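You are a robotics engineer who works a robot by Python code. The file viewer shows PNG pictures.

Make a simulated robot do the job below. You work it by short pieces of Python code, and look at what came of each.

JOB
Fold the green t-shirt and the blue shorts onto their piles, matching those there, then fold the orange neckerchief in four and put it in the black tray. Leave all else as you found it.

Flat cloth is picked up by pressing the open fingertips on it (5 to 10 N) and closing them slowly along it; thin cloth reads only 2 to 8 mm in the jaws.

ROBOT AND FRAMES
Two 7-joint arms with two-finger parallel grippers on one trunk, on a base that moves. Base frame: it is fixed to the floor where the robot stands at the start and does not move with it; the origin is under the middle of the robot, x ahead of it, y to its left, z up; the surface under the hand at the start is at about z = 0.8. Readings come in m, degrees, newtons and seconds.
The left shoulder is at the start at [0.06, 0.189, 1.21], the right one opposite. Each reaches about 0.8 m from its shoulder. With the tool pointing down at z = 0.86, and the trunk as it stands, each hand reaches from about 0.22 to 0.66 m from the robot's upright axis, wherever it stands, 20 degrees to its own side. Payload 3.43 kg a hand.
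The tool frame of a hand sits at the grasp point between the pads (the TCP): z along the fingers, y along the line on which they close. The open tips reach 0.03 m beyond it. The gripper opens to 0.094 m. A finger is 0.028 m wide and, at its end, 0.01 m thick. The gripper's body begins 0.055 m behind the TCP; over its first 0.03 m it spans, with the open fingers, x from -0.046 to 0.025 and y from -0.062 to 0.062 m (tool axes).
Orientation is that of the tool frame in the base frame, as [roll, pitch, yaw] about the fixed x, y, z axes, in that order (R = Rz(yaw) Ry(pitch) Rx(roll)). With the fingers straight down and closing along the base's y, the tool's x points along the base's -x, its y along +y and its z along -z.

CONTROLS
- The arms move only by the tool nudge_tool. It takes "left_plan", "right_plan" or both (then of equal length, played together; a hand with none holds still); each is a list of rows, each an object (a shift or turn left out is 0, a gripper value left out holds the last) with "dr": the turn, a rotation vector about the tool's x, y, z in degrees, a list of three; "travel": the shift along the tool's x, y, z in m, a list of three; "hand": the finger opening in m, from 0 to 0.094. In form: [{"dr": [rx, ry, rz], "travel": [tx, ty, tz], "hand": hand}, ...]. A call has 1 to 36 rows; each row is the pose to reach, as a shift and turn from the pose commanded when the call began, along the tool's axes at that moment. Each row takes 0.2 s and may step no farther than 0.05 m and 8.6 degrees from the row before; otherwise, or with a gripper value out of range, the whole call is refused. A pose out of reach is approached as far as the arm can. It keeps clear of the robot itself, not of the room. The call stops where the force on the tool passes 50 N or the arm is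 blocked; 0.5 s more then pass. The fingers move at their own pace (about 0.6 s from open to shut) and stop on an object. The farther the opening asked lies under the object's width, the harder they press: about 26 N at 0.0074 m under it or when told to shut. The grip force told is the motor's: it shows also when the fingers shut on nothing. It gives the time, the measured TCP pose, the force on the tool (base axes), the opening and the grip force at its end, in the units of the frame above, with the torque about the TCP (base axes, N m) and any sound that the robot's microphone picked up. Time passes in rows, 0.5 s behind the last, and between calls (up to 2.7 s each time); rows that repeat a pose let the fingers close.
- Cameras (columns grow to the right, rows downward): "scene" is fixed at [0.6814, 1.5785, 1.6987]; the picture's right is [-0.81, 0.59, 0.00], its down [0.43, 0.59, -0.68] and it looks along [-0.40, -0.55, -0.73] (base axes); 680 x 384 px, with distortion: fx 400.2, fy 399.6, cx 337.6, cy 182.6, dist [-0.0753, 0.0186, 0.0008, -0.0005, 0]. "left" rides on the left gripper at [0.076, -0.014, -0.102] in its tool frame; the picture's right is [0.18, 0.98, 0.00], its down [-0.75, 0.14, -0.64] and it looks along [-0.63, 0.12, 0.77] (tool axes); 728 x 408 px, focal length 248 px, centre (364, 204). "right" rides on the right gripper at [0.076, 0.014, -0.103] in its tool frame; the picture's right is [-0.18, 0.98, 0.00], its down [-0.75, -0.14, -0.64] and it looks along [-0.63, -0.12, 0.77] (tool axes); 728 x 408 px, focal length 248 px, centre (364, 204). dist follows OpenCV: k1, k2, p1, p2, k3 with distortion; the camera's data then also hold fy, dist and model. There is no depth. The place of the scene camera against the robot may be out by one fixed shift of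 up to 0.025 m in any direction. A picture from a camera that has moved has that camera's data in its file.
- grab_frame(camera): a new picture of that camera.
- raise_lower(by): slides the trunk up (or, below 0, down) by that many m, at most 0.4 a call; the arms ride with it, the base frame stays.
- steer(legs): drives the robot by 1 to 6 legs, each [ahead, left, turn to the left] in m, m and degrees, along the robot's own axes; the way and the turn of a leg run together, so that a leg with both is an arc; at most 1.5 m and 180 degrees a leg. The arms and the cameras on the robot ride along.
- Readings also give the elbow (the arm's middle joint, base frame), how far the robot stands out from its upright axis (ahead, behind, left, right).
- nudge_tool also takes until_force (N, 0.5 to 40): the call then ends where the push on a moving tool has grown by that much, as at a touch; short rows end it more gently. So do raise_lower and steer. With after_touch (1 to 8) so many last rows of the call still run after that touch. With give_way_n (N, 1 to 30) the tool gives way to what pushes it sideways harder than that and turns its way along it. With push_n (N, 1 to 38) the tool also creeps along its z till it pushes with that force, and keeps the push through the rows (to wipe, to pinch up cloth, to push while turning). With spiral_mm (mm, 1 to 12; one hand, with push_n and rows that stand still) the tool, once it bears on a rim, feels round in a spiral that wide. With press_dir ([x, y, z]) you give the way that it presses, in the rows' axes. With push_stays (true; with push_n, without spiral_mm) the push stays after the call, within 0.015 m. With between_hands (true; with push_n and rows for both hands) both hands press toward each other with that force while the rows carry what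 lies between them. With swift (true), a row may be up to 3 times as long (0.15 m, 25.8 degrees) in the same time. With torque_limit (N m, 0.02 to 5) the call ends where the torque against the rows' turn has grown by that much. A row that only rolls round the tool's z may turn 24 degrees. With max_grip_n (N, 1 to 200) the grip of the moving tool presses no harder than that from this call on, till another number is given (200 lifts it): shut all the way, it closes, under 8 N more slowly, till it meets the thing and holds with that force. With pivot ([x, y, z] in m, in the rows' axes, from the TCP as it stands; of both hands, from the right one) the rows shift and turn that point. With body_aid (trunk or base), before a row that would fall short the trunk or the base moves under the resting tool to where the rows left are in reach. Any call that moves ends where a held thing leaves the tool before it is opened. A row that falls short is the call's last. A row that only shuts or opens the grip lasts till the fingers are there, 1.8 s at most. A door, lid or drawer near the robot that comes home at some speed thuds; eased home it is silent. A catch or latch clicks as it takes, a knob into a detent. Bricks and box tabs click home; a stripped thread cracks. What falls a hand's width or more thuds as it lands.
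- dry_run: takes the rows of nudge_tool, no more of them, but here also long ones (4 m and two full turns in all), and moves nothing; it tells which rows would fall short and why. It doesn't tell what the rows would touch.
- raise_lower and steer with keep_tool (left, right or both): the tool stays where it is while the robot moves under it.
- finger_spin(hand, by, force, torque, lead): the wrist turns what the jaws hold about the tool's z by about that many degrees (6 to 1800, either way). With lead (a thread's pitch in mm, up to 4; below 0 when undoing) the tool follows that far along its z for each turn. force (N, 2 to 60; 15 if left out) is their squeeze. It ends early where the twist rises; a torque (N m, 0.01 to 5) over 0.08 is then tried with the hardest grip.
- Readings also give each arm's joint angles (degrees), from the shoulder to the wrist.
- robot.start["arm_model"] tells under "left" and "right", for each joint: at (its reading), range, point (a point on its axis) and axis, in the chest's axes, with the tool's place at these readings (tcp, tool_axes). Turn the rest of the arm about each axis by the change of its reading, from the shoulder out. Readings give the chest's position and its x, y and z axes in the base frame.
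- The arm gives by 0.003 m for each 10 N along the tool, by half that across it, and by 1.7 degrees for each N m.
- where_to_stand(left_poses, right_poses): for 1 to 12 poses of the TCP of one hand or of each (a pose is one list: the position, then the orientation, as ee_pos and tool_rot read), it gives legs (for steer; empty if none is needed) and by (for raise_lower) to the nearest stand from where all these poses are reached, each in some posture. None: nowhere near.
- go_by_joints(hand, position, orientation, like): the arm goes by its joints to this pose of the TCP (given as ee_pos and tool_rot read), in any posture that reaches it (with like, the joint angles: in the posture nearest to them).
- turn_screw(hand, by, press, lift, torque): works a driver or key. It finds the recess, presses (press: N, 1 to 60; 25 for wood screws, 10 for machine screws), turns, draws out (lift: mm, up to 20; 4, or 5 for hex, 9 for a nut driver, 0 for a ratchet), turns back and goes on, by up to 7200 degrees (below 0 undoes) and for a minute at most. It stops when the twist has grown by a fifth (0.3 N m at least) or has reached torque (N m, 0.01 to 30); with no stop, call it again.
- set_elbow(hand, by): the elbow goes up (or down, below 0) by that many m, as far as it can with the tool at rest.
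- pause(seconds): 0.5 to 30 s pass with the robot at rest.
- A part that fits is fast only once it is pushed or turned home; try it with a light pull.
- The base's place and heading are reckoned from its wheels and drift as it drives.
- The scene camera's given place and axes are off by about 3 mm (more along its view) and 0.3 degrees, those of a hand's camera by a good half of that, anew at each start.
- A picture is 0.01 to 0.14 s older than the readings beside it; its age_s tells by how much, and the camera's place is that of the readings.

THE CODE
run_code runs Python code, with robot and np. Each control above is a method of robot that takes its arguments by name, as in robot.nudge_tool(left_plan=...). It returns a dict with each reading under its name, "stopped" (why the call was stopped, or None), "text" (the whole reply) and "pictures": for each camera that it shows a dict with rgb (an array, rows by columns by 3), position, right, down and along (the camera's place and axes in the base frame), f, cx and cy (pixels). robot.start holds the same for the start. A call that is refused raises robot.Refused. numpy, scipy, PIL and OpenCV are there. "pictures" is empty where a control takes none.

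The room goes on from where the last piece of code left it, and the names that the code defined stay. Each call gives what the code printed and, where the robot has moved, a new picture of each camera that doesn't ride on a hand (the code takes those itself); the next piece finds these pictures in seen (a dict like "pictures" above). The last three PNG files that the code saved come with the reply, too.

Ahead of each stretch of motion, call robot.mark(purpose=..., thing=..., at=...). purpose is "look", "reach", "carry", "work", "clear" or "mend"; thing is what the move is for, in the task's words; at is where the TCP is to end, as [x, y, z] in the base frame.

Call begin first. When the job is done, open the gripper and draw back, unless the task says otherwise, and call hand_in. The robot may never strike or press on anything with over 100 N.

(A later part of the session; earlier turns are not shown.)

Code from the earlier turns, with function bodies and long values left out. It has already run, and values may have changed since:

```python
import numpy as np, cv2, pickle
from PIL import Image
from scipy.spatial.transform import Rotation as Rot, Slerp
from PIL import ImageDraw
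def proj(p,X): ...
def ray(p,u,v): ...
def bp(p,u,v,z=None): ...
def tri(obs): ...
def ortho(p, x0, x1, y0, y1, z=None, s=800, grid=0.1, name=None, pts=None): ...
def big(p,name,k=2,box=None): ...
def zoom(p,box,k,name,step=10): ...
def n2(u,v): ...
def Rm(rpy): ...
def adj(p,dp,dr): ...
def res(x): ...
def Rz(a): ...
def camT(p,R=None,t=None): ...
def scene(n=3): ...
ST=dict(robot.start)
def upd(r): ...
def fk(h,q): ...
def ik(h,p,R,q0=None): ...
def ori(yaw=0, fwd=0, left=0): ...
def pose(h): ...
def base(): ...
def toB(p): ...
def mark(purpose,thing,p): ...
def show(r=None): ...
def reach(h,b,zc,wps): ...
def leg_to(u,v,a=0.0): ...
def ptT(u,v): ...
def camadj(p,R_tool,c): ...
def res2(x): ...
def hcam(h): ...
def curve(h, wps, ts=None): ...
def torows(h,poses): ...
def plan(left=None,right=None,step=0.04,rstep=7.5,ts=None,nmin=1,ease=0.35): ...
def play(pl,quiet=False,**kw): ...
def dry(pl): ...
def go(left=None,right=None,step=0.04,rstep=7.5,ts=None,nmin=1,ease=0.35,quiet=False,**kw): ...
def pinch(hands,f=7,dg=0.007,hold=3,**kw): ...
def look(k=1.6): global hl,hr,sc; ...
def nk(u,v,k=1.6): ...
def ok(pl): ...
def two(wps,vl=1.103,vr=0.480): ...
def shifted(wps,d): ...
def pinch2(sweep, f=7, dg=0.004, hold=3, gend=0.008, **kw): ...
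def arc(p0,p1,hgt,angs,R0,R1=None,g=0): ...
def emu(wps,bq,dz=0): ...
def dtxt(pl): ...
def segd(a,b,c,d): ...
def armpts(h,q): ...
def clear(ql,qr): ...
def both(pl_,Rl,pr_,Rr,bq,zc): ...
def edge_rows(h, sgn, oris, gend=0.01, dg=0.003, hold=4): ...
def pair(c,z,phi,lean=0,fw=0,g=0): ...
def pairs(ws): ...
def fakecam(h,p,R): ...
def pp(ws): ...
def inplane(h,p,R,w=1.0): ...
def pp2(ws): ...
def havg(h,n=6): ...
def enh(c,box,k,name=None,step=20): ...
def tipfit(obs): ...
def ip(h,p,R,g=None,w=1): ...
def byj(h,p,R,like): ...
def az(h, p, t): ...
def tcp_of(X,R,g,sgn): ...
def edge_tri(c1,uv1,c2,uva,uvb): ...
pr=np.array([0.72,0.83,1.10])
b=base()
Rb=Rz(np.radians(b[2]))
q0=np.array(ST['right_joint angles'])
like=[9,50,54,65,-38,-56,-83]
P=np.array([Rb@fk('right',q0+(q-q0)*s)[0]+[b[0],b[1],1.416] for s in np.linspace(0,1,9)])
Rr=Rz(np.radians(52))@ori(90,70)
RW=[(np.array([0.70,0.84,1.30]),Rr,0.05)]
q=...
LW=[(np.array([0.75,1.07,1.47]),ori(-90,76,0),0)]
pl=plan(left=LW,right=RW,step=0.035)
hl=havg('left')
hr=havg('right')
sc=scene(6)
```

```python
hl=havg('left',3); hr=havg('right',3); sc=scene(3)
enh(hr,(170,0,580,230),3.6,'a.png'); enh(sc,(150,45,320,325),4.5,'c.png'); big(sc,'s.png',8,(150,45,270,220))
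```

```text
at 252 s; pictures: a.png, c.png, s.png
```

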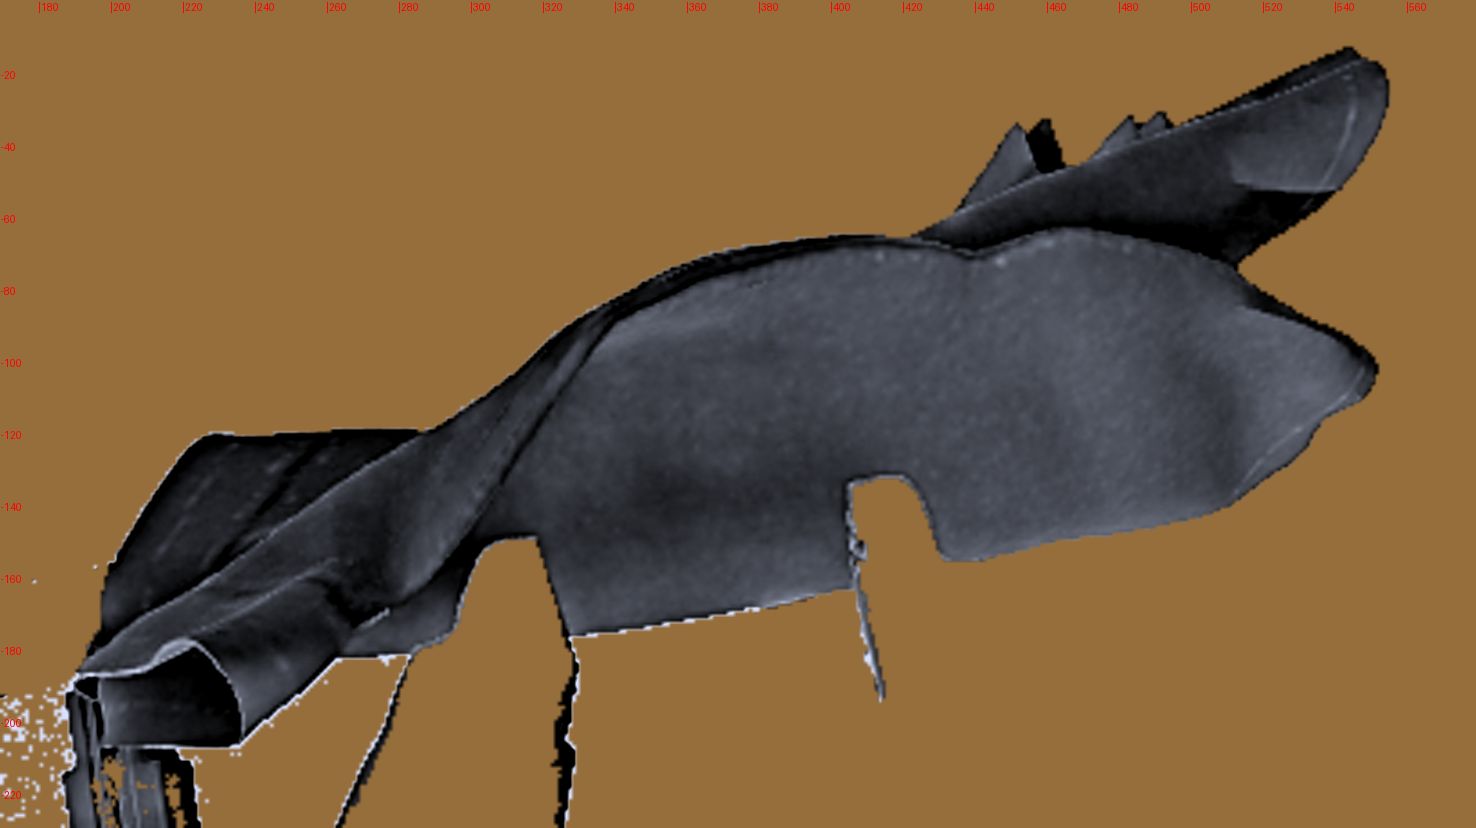

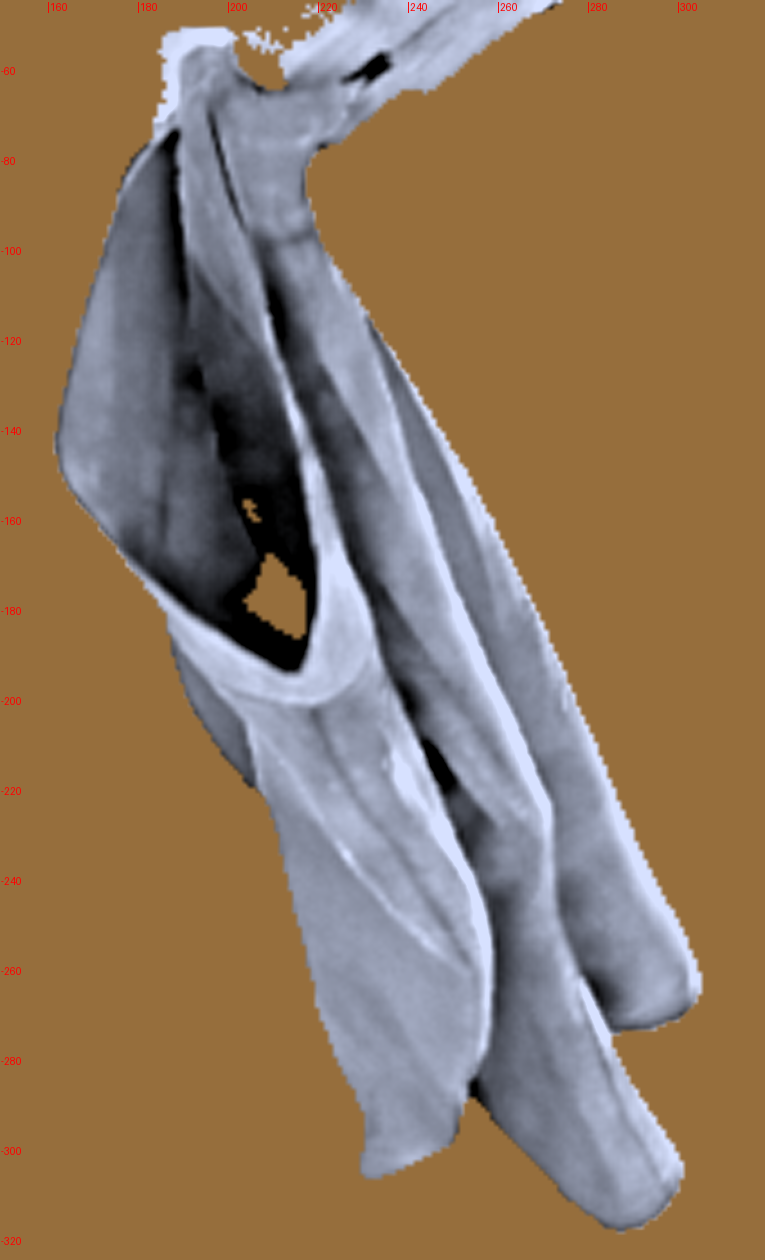

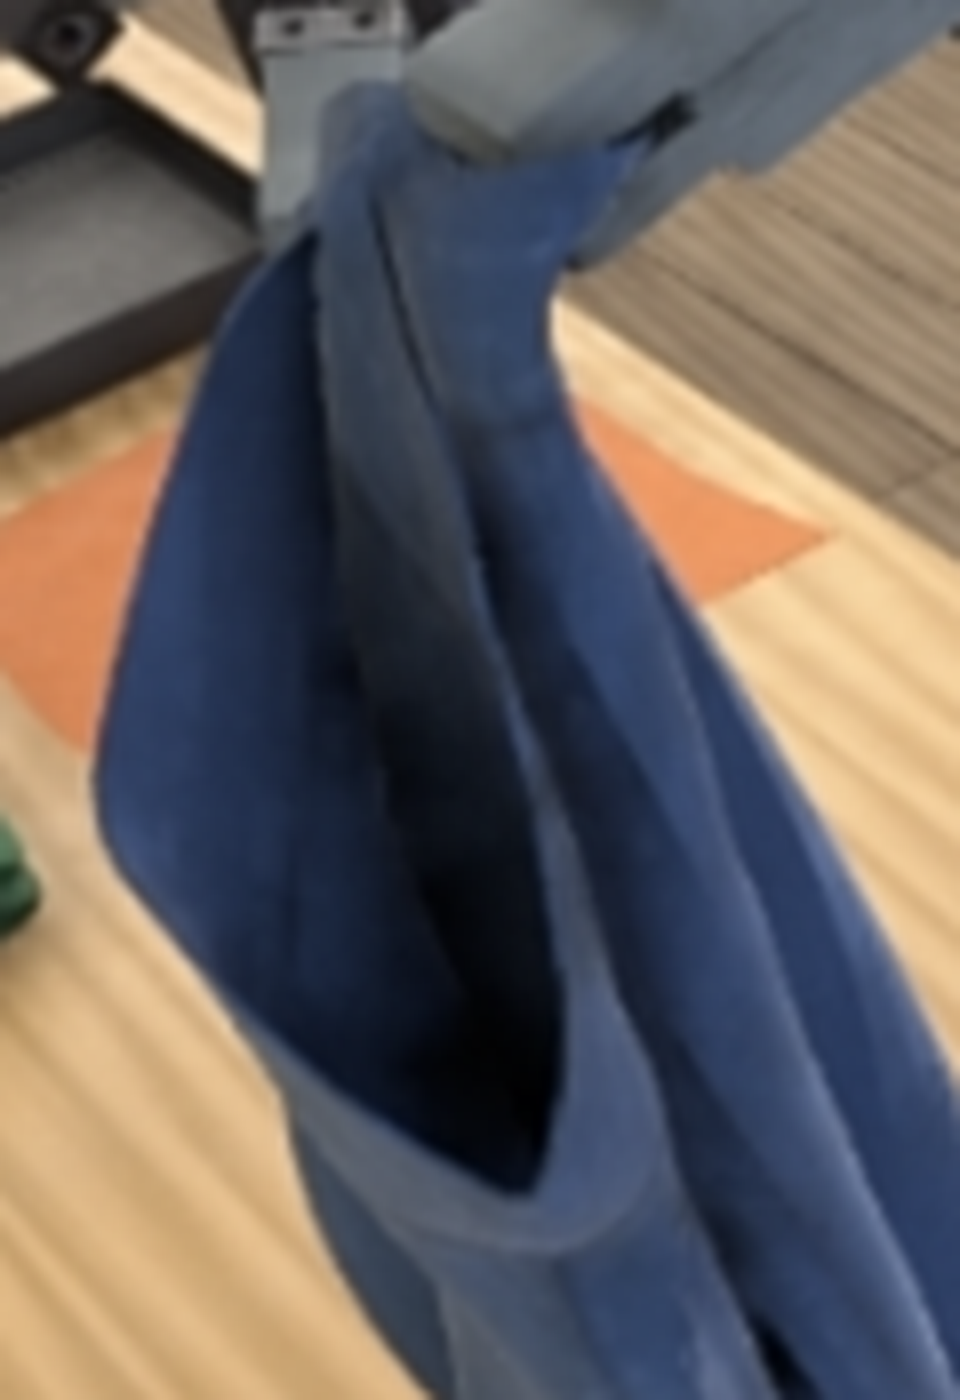

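```python
print('C1',tri([(sc,161.5,145),(hr,227,119)]))
p,R=pose('left'); G=p+R@[-0.014,0,0.015]; print('G',G,proj(hr,G))
o=np.array(hr['position']); print(o)
for uv in((223,178),(236,205),(262,160),(280,165),(335,88)):
    d=bp(hr,*uv,2.0)-o if uv[0]<300 else bp(hr,*uv,0.0)-o; d/=np.linalg.norm(d)
    if d@np.array(hr['along'])<0: d=-d
    print(uv,[ (np.round(o+t*d,3).tolist(),round(np.linalg.norm(o+t*d-G),3)) for t in(0.24,0.27,0.30,0.33)])
a=hr['f32'] if 'f32' in hr else hr['rgb'].astype(np.float32)
def gam(c,box,k,name,g=0.6,hi=None):
    a=c.get('f32',c['rgb'].astype(np.float32))[box[1]:box[3],box[0]:box[2]]
    blue=(a[...,2]>a[...,0]+12); x=a[...,2]*0.6+a[...,1]*0.4
    lo,h2=np.percentile(x[blue],[0.5,93]); h2=hi or h2
    y=np.clip((x-lo)/(h2-lo),0,1)**g
    y=cv2.resize(y,None,fx=k,fy=k,interpolation=cv2.INTER_CUBIC); y=np.clip(y+1.2*(y-cv2.GaussianBlur(y,(0,0),3*k)),0,1)
    im=Image.fromarray((y*255).astype(np.uint8)).convert('RGB'); D=ImageDraw.Draw(im)
    for u in range((box[0]//20+1)*20,box[2],20): D.text(((u-box[0]+.5)*k,1),'|%d'%u,fill=(255,0,0))
    for v in range((box[1]//20+1)*20,box[3],20): D.text((1,(v-box[1]+.5)*k-5),'-%d'%v,fill=(255,0,0))
    im.save(name)
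hr=havg('right',10)
gam(hr,(180,60,400,220),6,'a.png',0.8,120)
```

```text
C1 (array([0.86030104, 1.06497338, 1.40604807]), [array([-3.1, -0. ]), array([1.7, 2. ])])
G [0.76186296 1.05664935 1.46652102] [206.47672092 204.25323714]
[0.69821528 0.70937022 1.32463958]
(223, 178) [([0.755, 0.931, 1.396], np.float64(0.144)), ([0.762, 0.959, 1.405], np.float64(0.115)), ([0.769, 0.987, 1.414], np.float64(0.088)), ([0.777, 1.015, 1.423], np.float64(0.063))]
(236, 205) [([0.731, 0.936, 1.396], np.float64(0.143)), ([0.735, 0.965, 1.404], np.float64(0.114)), ([0.739, 0.993, 1.413], np.float64(0.086)), ([0.743, 1.021, 1.422], np.float64(0.06))]
(262, 160) [([0.761, 0.938, 1.362], np.float64(0.158)), ([0.769, 0.966, 1.367], np.float64(0.134)), ([0.777, 0.995, 1.372], np.float64(0.114)), ([0.785, 1.024, 1.377], np.float64(0.099))]
(280, 165) [([0.753, 0.942, 1.35], np.float64(0.164)), ([0.76, 0.971, 1.353], np.float64(0.142)), ([0.767, 1.0, 1.356], np.float64(0.124)), ([0.774, 1.029, 1.359], np.float64(0.111))]
(335, 88) [([0.797, 0.924, 1.281], np.float64(0.231)), ([0.81, 0.95, 1.276], np.float64(0.224)), ([0.822, 0.977, 1.27], np.float64(0.22)), ([0.834, 1.004, 1.265], np.float64(0.221))]
at 252 s; pictures: a.png
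```

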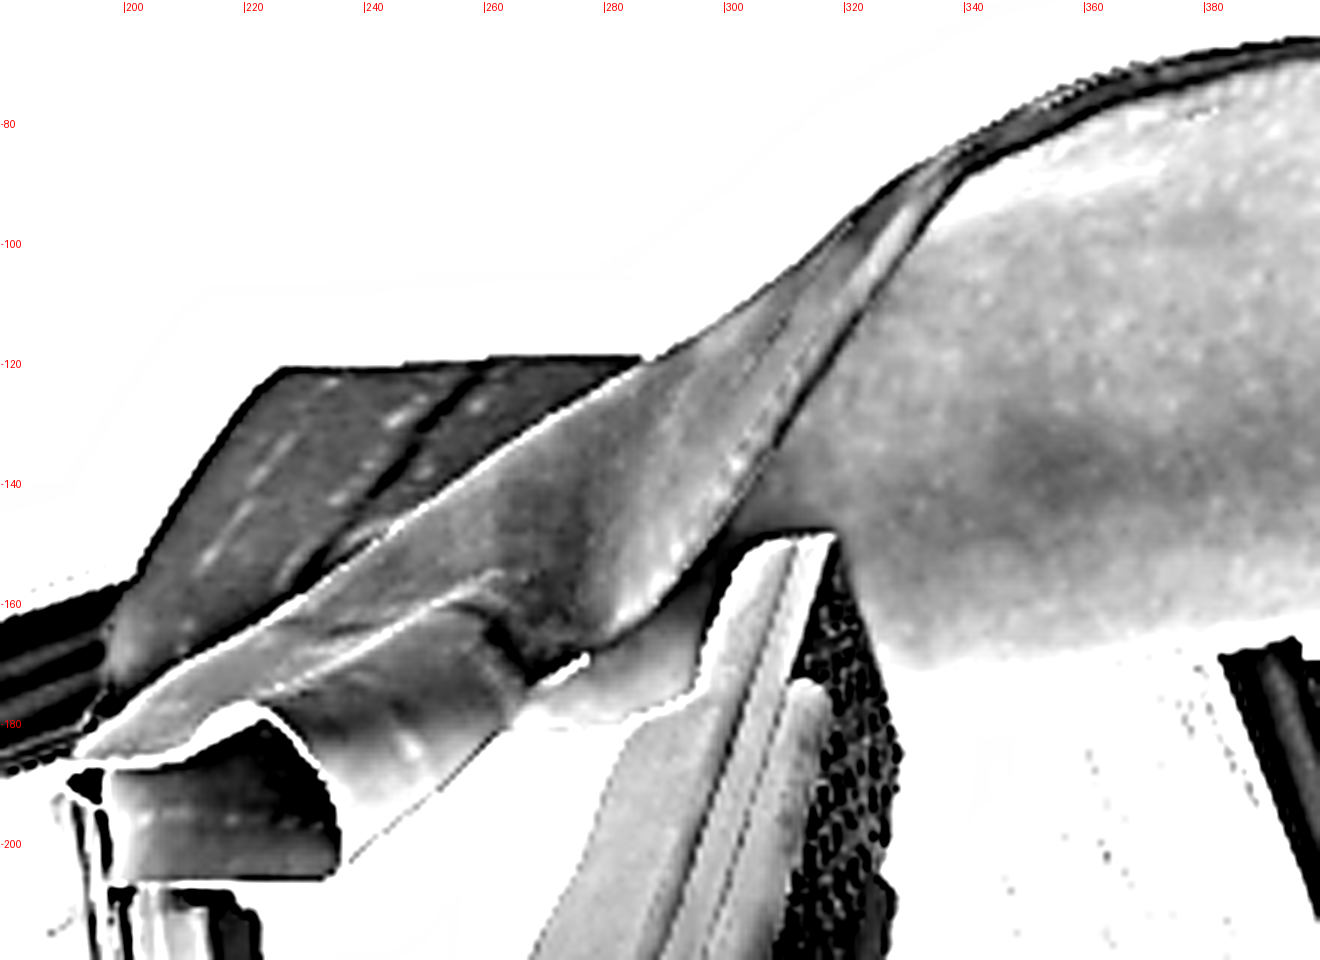

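```python
def frame(z,y):
    z=np.array(z,float);z/=np.linalg.norm(z);y=np.array(y,float);y=y-z*(y@z);y/=np.linalg.norm(y);return np.column_stack([np.cross(y,z),y,z])
A=np.array([0.745,0.94,1.395])
def qof(h,p,R,like=None):
    b=base(); Rb=Rz(np.radians(b[2]))
    q,e,ea=ik(h,Rb.T@(np.array(p)-[b[0],b[1],ST['chest position'][2]]),Rb.T@R,ST[h+'_joint angles'] if like is None else like); return np.round(q),round(e,1)
for z in ((0.2,0.8,-0.55),(0.3,0.7,-0.65),(0.3,0.85,-0.4)):
    Rg=frame(z,(-1,0.1,0)); pp_=A-0.095*Rg[:,2]
    pl=plan(right=[(pp_,Rg,0.06),(A-0.01*Rg[:,2],Rg,0.06)])
    print(np.round(pp_,3),dtxt(pl),qof('right',pp_,Rg),qof('right',A,Rg))
```

```text
[0.726 0.863 1.448] 17 rows: every row is in reach (array([  13.,   34.,   14.,   64., -122.,  -77.,   68.]), np.float64(0.0)) (array([   4.,   38.,   15.,   65., -117.,  -67.,   66.]), np.float64(0.0))
[0.717 0.874 1.457] 17 rows: every row is in reach (array([  10.,   24.,   16.,   72., -126.,  -66.,   69.]), np.float64(0.0)) (array([   1.,   32.,   16.,   71., -121.,  -56.,   67.]), np.float64(0.0))
[0.716 0.858 1.434] 18 rows: every row is in reach (array([  16.,   30.,   19.,   74., -109.,  -74.,   55.]), np.float64(0.0)) (array([   5.,   36.,   19.,   71., -103.,  -65.,   54.]), np.float64(0.0))
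at 252 s; pictures: scene
```

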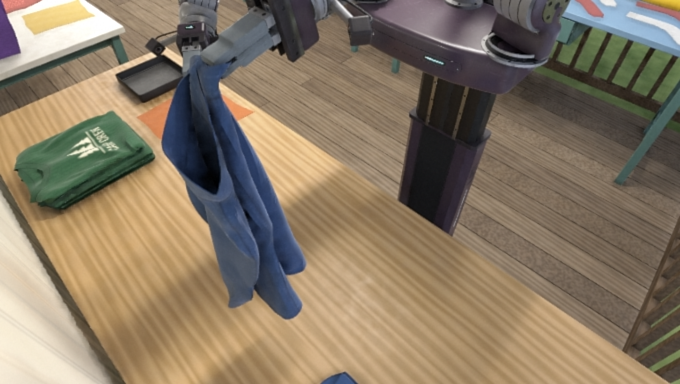

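```python
hr0=hr
Rg=frame((0.3,0.7,-0.65),(-1,0.15,0)); pp_=A-0.09*Rg[:,2]
mark('reach','blue shorts, waist corner',A)
R0=pose('right')[1]
pl=plan(right=[(np.array([0.70,0.835,1.40]),Slerp([0,1],Rot.from_matrix([R0,Rg]))(0.55).as_matrix(),0.055),(pp_,Rg,0.06)],rstep=8.3)
if ok(pl): play(pl)
hr=havg('right',6); sc=scene(3)
big(hr,'r.png',2); gam(hr,(250,0,480,245),5,'a.png',0.9,150)
```

```text
rows 13
t 255.0 base [ 0.146  0.999 -0.209] chest z 1.4157 stopped None
left [0.7478 1.0711 1.4701] z [ 0.97 -0.   -0.24] y [0.24 0.   0.97] F [-0.6 -0.4 -2.1] gap 0.0037 18.3 q [-18.8, -14.2, 68.1, 68.4, 46.7, -25.1, -129.1]
right [0.7177 0.8774 1.4526] z [ 0.3   0.7  -0.65] y [-0.95  0.29 -0.13] F [0.3 0.1 0.1] gap 0.059 0.1 q [9.6, 26.3, 9.3, 78.7, -125.0, -64.5, 69.1]
  > right joints allow a turn about the tool's z of: [100.0, -250.0]
  > stops so far: 1
at 255 s; pictures: scene, r.png, a.png
```

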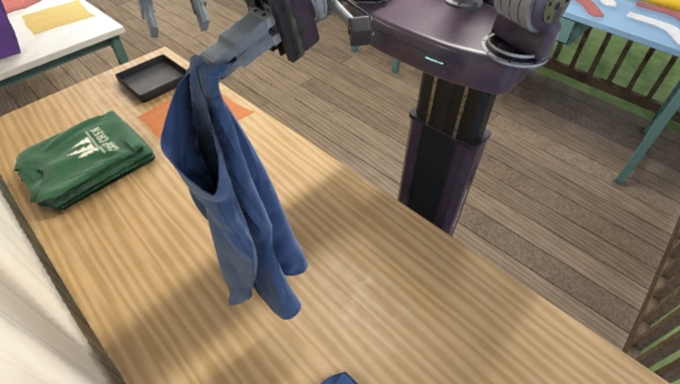

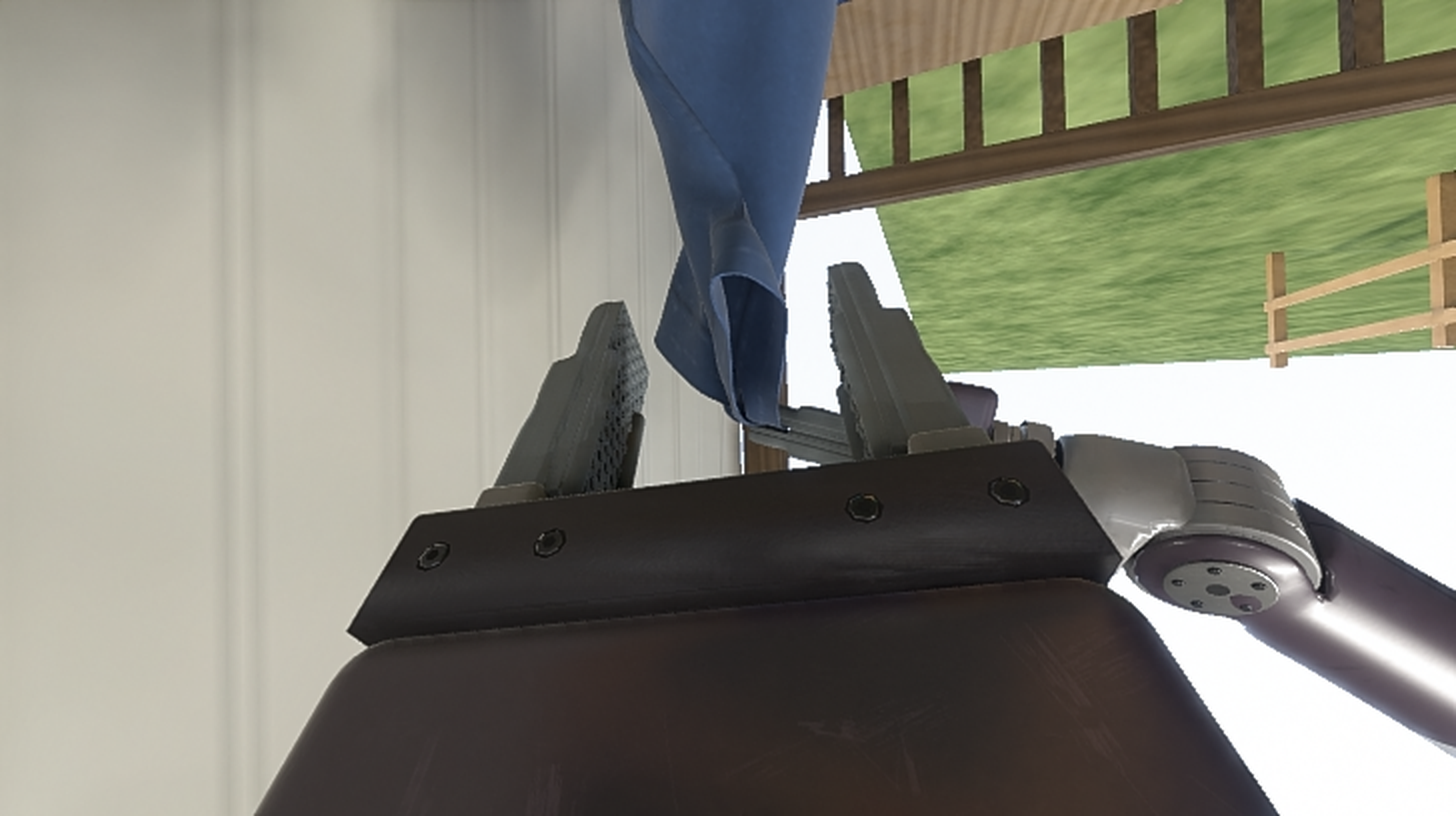

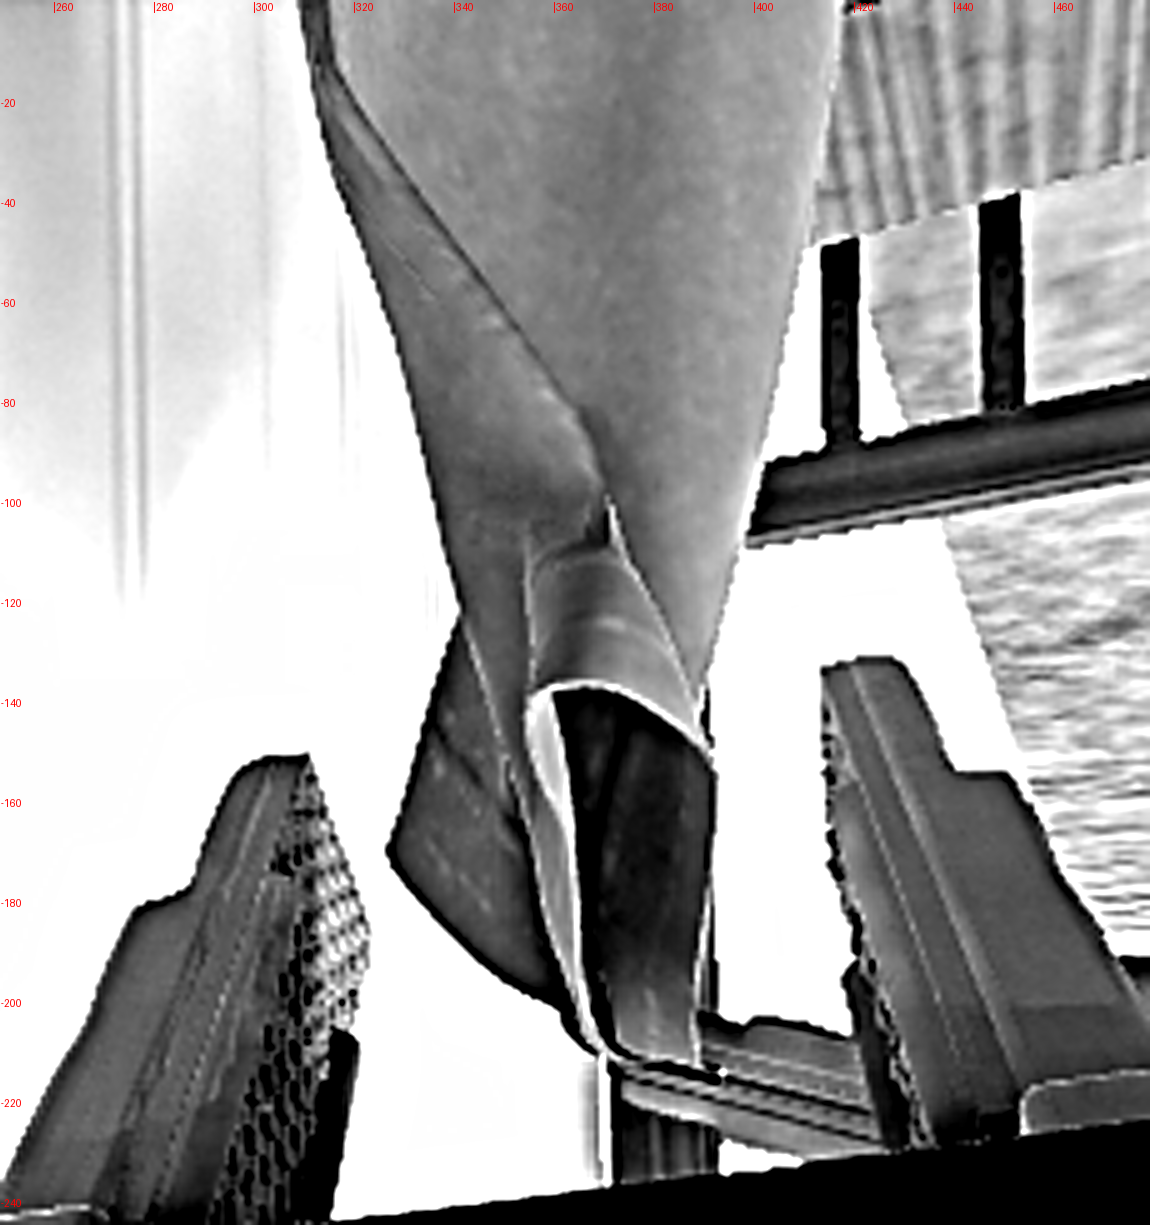

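```python
for nm,a,b_ in (('seam top',(235.5,205),(391.5,152)),('far corner',(221,177),(355,139)),('band low',(267,174),(372,108)),('band low far',(256,160),(355,112)),('seam',(338,89),(315,12))):
    print(nm,tri([(hr0,*a),(hr,*b_)]))
```

```text
seam top (array([0.73677935, 0.97472476, 1.40798512]), [array([-0.,  0.]), array([ 0., -0.])])
far corner (array([0.75958235, 0.94379081, 1.40113165]), [array([0.2, 0.2]), array([-0.3,  0.1])])
band low (array([0.75380429, 0.9669153 , 1.3671773 ]), [array([0.5, 0.6]), array([-0.8,  0.3])])
band low far (array([0.76833548, 0.96027285, 1.37097806]), [array([0.7, 0.8]), array([-1. ,  0.3])])
seam (array([0.80572094, 0.94899364, 1.27308689]), [array([0.9, 1.5]), array([-1.5,  0.5])])
at 255 s; pictures: none, as the robot has not moved
```

```python
S=np.array([0.7368,0.9747,1.408]); e=np.array([0.24,0.79,0.57]); e/=np.linalg.norm(e)
n=np.array([-0.80,0.49,-0.34]); n-=e*(n@e); n/=np.linalg.norm(n); d=np.cross(n,e); d*=np.sign(-d[2]); print(d,n)
a=np.radians(22); Rg=frame(np.cos(a)*d+np.sin(a)*e,n)
tip=S+0.028*e+0.023*d+0.006*n; tg=tip-0.03*Rg[:,2]; pre=tg-0.04*d-0.008*e
pl=plan(right=[(pre,Rg,0.026),(tg,Rg,0.026)]); print(np.round(tg,3),dtxt(pl),qof('right',tg,Rg))
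def boxpts(p,R): 
    return np.array([p+R@[x,y,z] for x in np.linspace(-0.046,0.025,6) for y in np.linspace(-0.062,0.062,9) for z in(-0.055,-0.07,-0.085,-0.11)]+[p+R@[x,y,z] for x in(-.014,.014) for y in(-.02,.02) for z in np.linspace(-.05,.03,6)])
from scipy.spatial.distance import cdist
print(cdist(boxpts(*pose('left')),boxpts(tg,Rg)).min(), cdist(boxpts(*pose('left')),boxpts(pre,Rg)).min())
```

```text
[ 0.54727921  0.37397579 -0.74875068] [-0.80203687  0.49003486 -0.34147138]
[0.733 0.989 1.419] 5 rows: every row is in reach (array([ -7.,  15.,  30.,  84., -86., -34.,  40.]), np.float64(0.0))
0.015336313356165792 0.03505953479992277
at 255 s; pictures: scene
```

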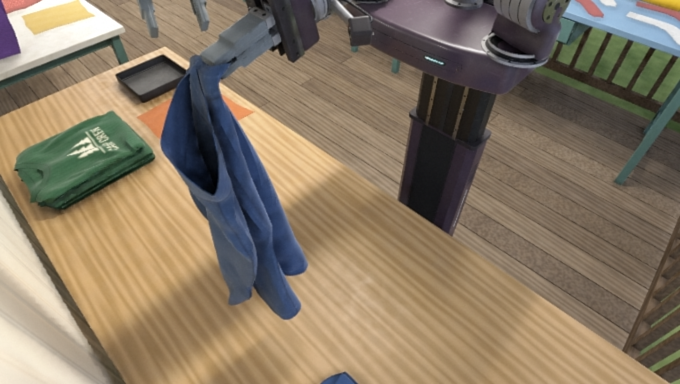

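```python
n2_=np.array([-0.87,0.42,-0.24]); n2_-=e*(n2_@e); n2_/=np.linalg.norm(n2_); d2=np.cross(n2_,e); d2*=np.sign(-d2[2])
a=np.radians(32); Rg=frame(np.cos(a)*d2+np.sin(a)*e,n2_)
tip=S+0.030*e+0.022*d+0.005*n; tg=tip-0.03*Rg[:,2]; pre=tg-0.038*d2-0.008*e
c=cdist(boxpts(*pose('left')),boxpts(tg,Rg)).min(); print(c,np.round(tg,3),np.round(Rg[:,2],2))
pl=plan(right=[(pre,Rg,0.026)],step=0.02)
mark('reach','blue shorts, waist corner',tg)
if c>0.022 and ok(pl):
    hr1=hr; play(pl)
    hr=havg('right',6); sc=scene(3)
    big(hr,'r.png',5,(250,20,480,245)); gam(hr,(250,20,480,245),5,'a.png',0.9,150)
```

```text
0.036888785703150906 [0.737 0.985 1.418] [ 0.49  0.79 -0.37]
rows 6
t 256.9 base [ 0.146  0.999 -0.209] chest z 1.4157 stopped None
left [0.7478 1.0713 1.4699] z [ 0.97 -0.   -0.24] y [0.24 0.   0.97] F [-0.7 -0.4 -2.2] gap 0.0037 19.0 q [-18.8, -14.2, 68.1, 68.4, 46.7, -25.1, -129.1]
right [0.719  0.9626 1.4437] z [ 0.49  0.79 -0.37] y [-0.87  0.43 -0.24] F [ 0.3  0.3 -0.5] gap 0.0262 0.1 q [1.2, 18.2, 21.3, 90.4, -88.2, -53.0, 40.5]
  > right joints allow a turn about the tool's z of: [130.0, -240.0]
  > stops so far: 1
at 257 s; pictures: scene, r.png, a.png
```

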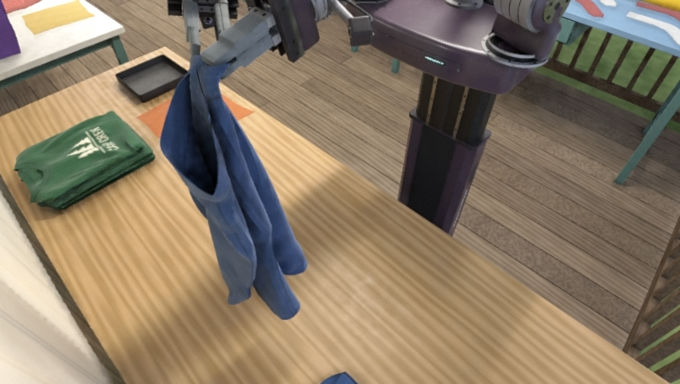

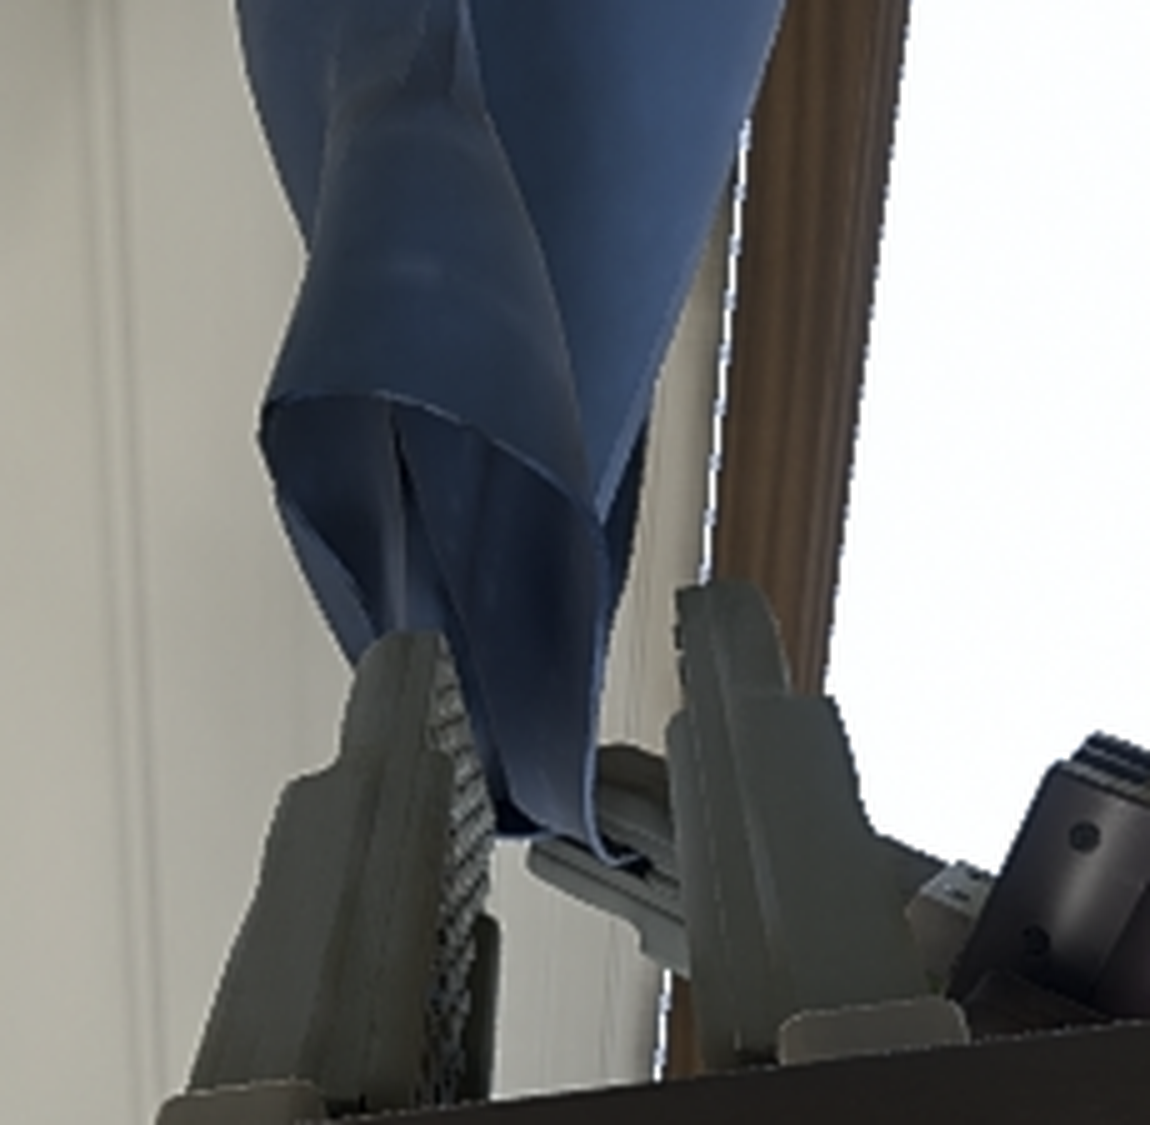

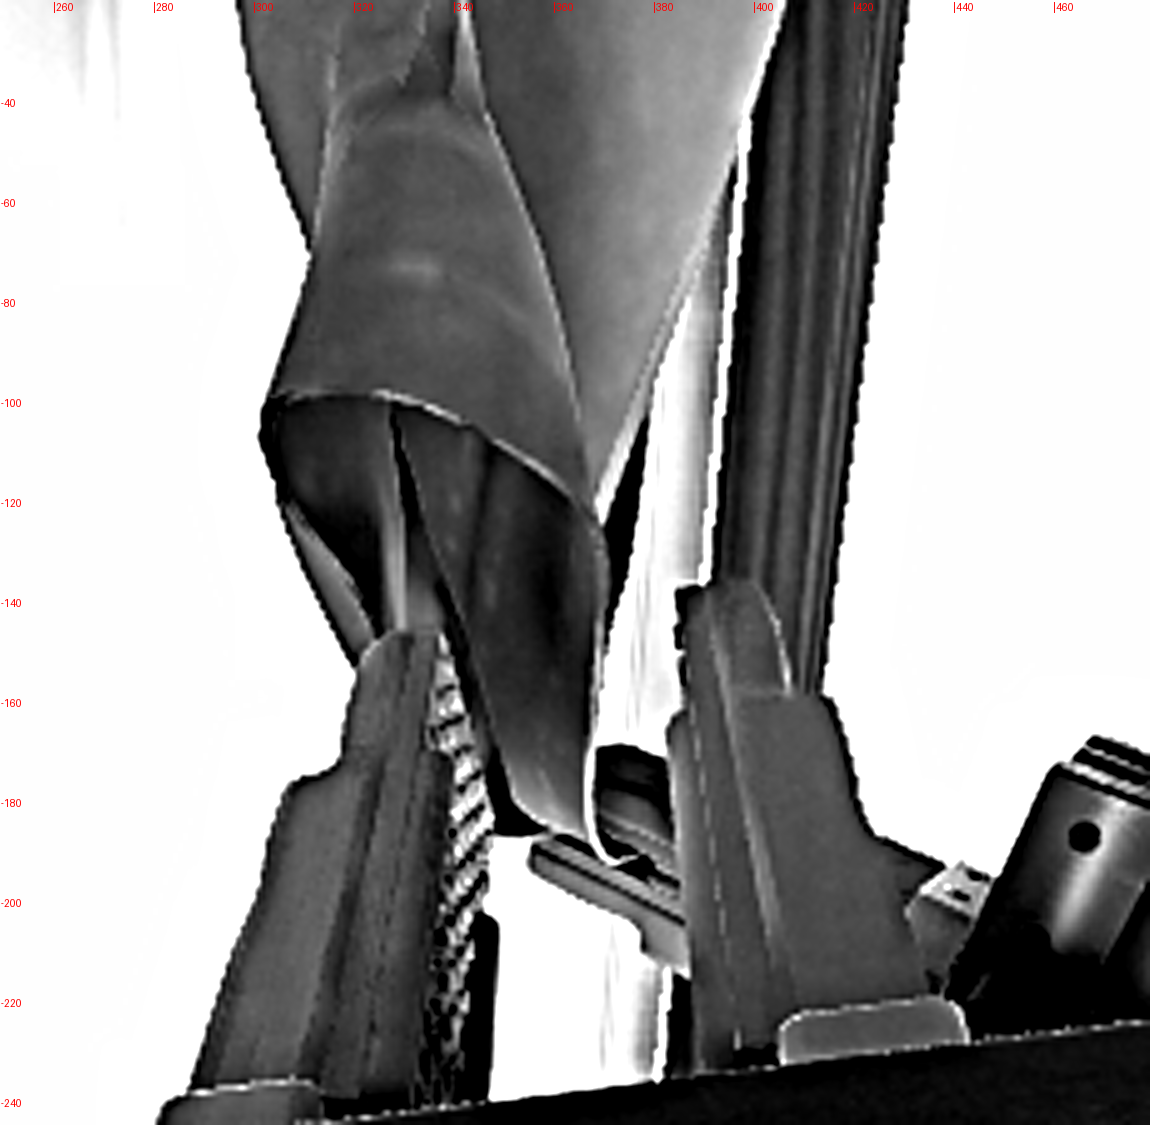

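```python
print(tri([(hr0,235.5,205),(hr1,391.5,152),(hr,369,126)]), proj(hr,S))
print('far',tri([(hr0,221,177),(hr1,355,139),(hr,302,102)]))
for uv in((368,150),(366,175)): print('near edge',edge_tri(hr,uv,hr1,(391.5,155),(388,210)))
for uv in((306,122),(315,142)): print('far edge',edge_tri(hr,uv,hr0,(212,184),(197,186)))
print('tip inner',[np.round(proj(hr,tg+Rg@[x,-0.018,0.03])) for x in(0.014,-0.014)])
go(right=[(tg,Rg,0.026)],step=0.012)
hr=havg('right',4); big(hr,'r.png',5,(250,20,480,245))
```

```text
(array([0.73673099, 0.98063133, 1.40840829]), [array([1.7, 0.4]), array([2. , 1.7]), array([-4.8, -1. ])]) [358.79990176 123.89774845]
far (array([0.76046276, 0.95000977, 1.40060051]), [array([3.3, 0.1]), array([2. , 1.4]), array([-5.8,  2. ])])
near edge [0.74979098 1.0103926  1.4258212 ]
near edge [0.75322536 1.01641018 1.44584843]
far edge [0.75814025 0.95481546 1.40917668]
far edge [0.7625945  0.96727928 1.42048592]
tip inner [array([337., 107.]), array([346., 145.])]
rows 4
t 258.3 base [ 0.146  0.999 -0.209] chest z 1.4157 stopped None
left [0.7476 1.0714 1.47  ] z [ 0.97 -0.   -0.24] y [0.24 0.   0.97] F [-0.6 -0.4 -2.1] gap 0.0037 18.2 q [-18.8, -14.3, 68.1, 68.4, 46.7, -25.1, -129.1]
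right [0.7367 0.9855 1.4182] z [ 0.49  0.79 -0.37] y [-0.87  0.43 -0.24] F [ 0.3  0.7 -0.1] gap 0.0262 0.0 q [-1.9, 23.4, 22.0, 86.3, -84.8, -50.9, 38.4]
  > right joints allow a turn about the tool's z of: [130.0, -240.0]
  > stops so far: 1
at 259 s; pictures: scene, r.png
```

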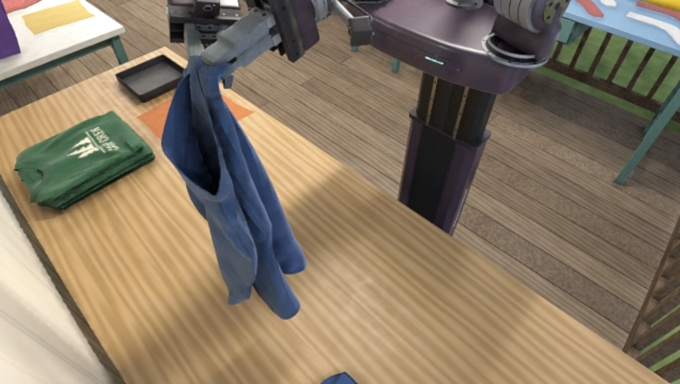

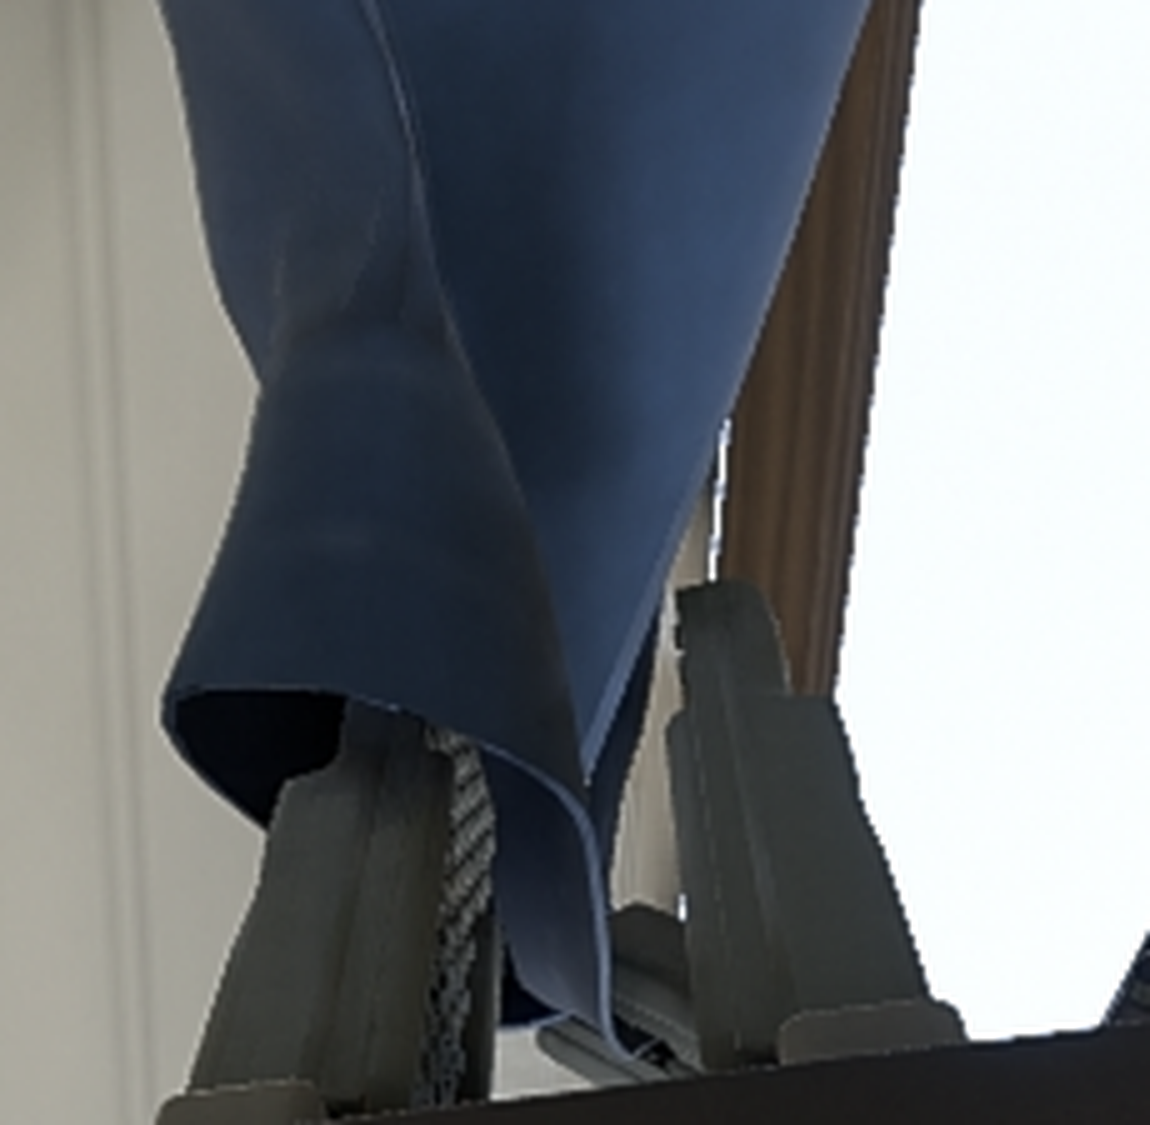

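```python
tg2=tg+0.007*d2+0.002*Rg[:,2]
mark('reach','blue shorts, waist corner',tg2)
play({'right':[(tg+(tg2-tg)*0.6,Rg,0.024),(tg2,Rg,0.018),(tg2,Rg,0.01),(tg2,Rg,0),(tg2,Rg,0)]})
hr=havg('right',4); big(hr,'r.png',5,(250,20,480,245)); sc=scene(3); big(sc,'s.png',4,(140,0,340,330))
```

```text
rows 5
t 260.4 base [ 0.146  0.999 -0.209] chest z 1.4157 stopped None
left [0.7478 1.0714 1.4699] z [ 0.97 -0.   -0.24] y [0.24 0.   0.97] F [-0.6 -0.5 -2.3] gap 0.0037 18.9 q [-18.8, -14.2, 68.1, 68.4, 46.7, -25.1, -129.1]
right [0.7419 0.9901 1.4112] z [ 0.49  0.79 -0.37] y [-0.87  0.43 -0.23] F [ 0.5  0.3 -0.3] gap 0.0066 16.1 q [-2.5, 25.0, 21.9, 85.0, -84.3, -50.5, 38.3]
  > right joints allow a turn about the tool's z of: [130.0, -240.0]
  > stops so far: 1
at 264 s; pictures: scene, r.png, s.png
```

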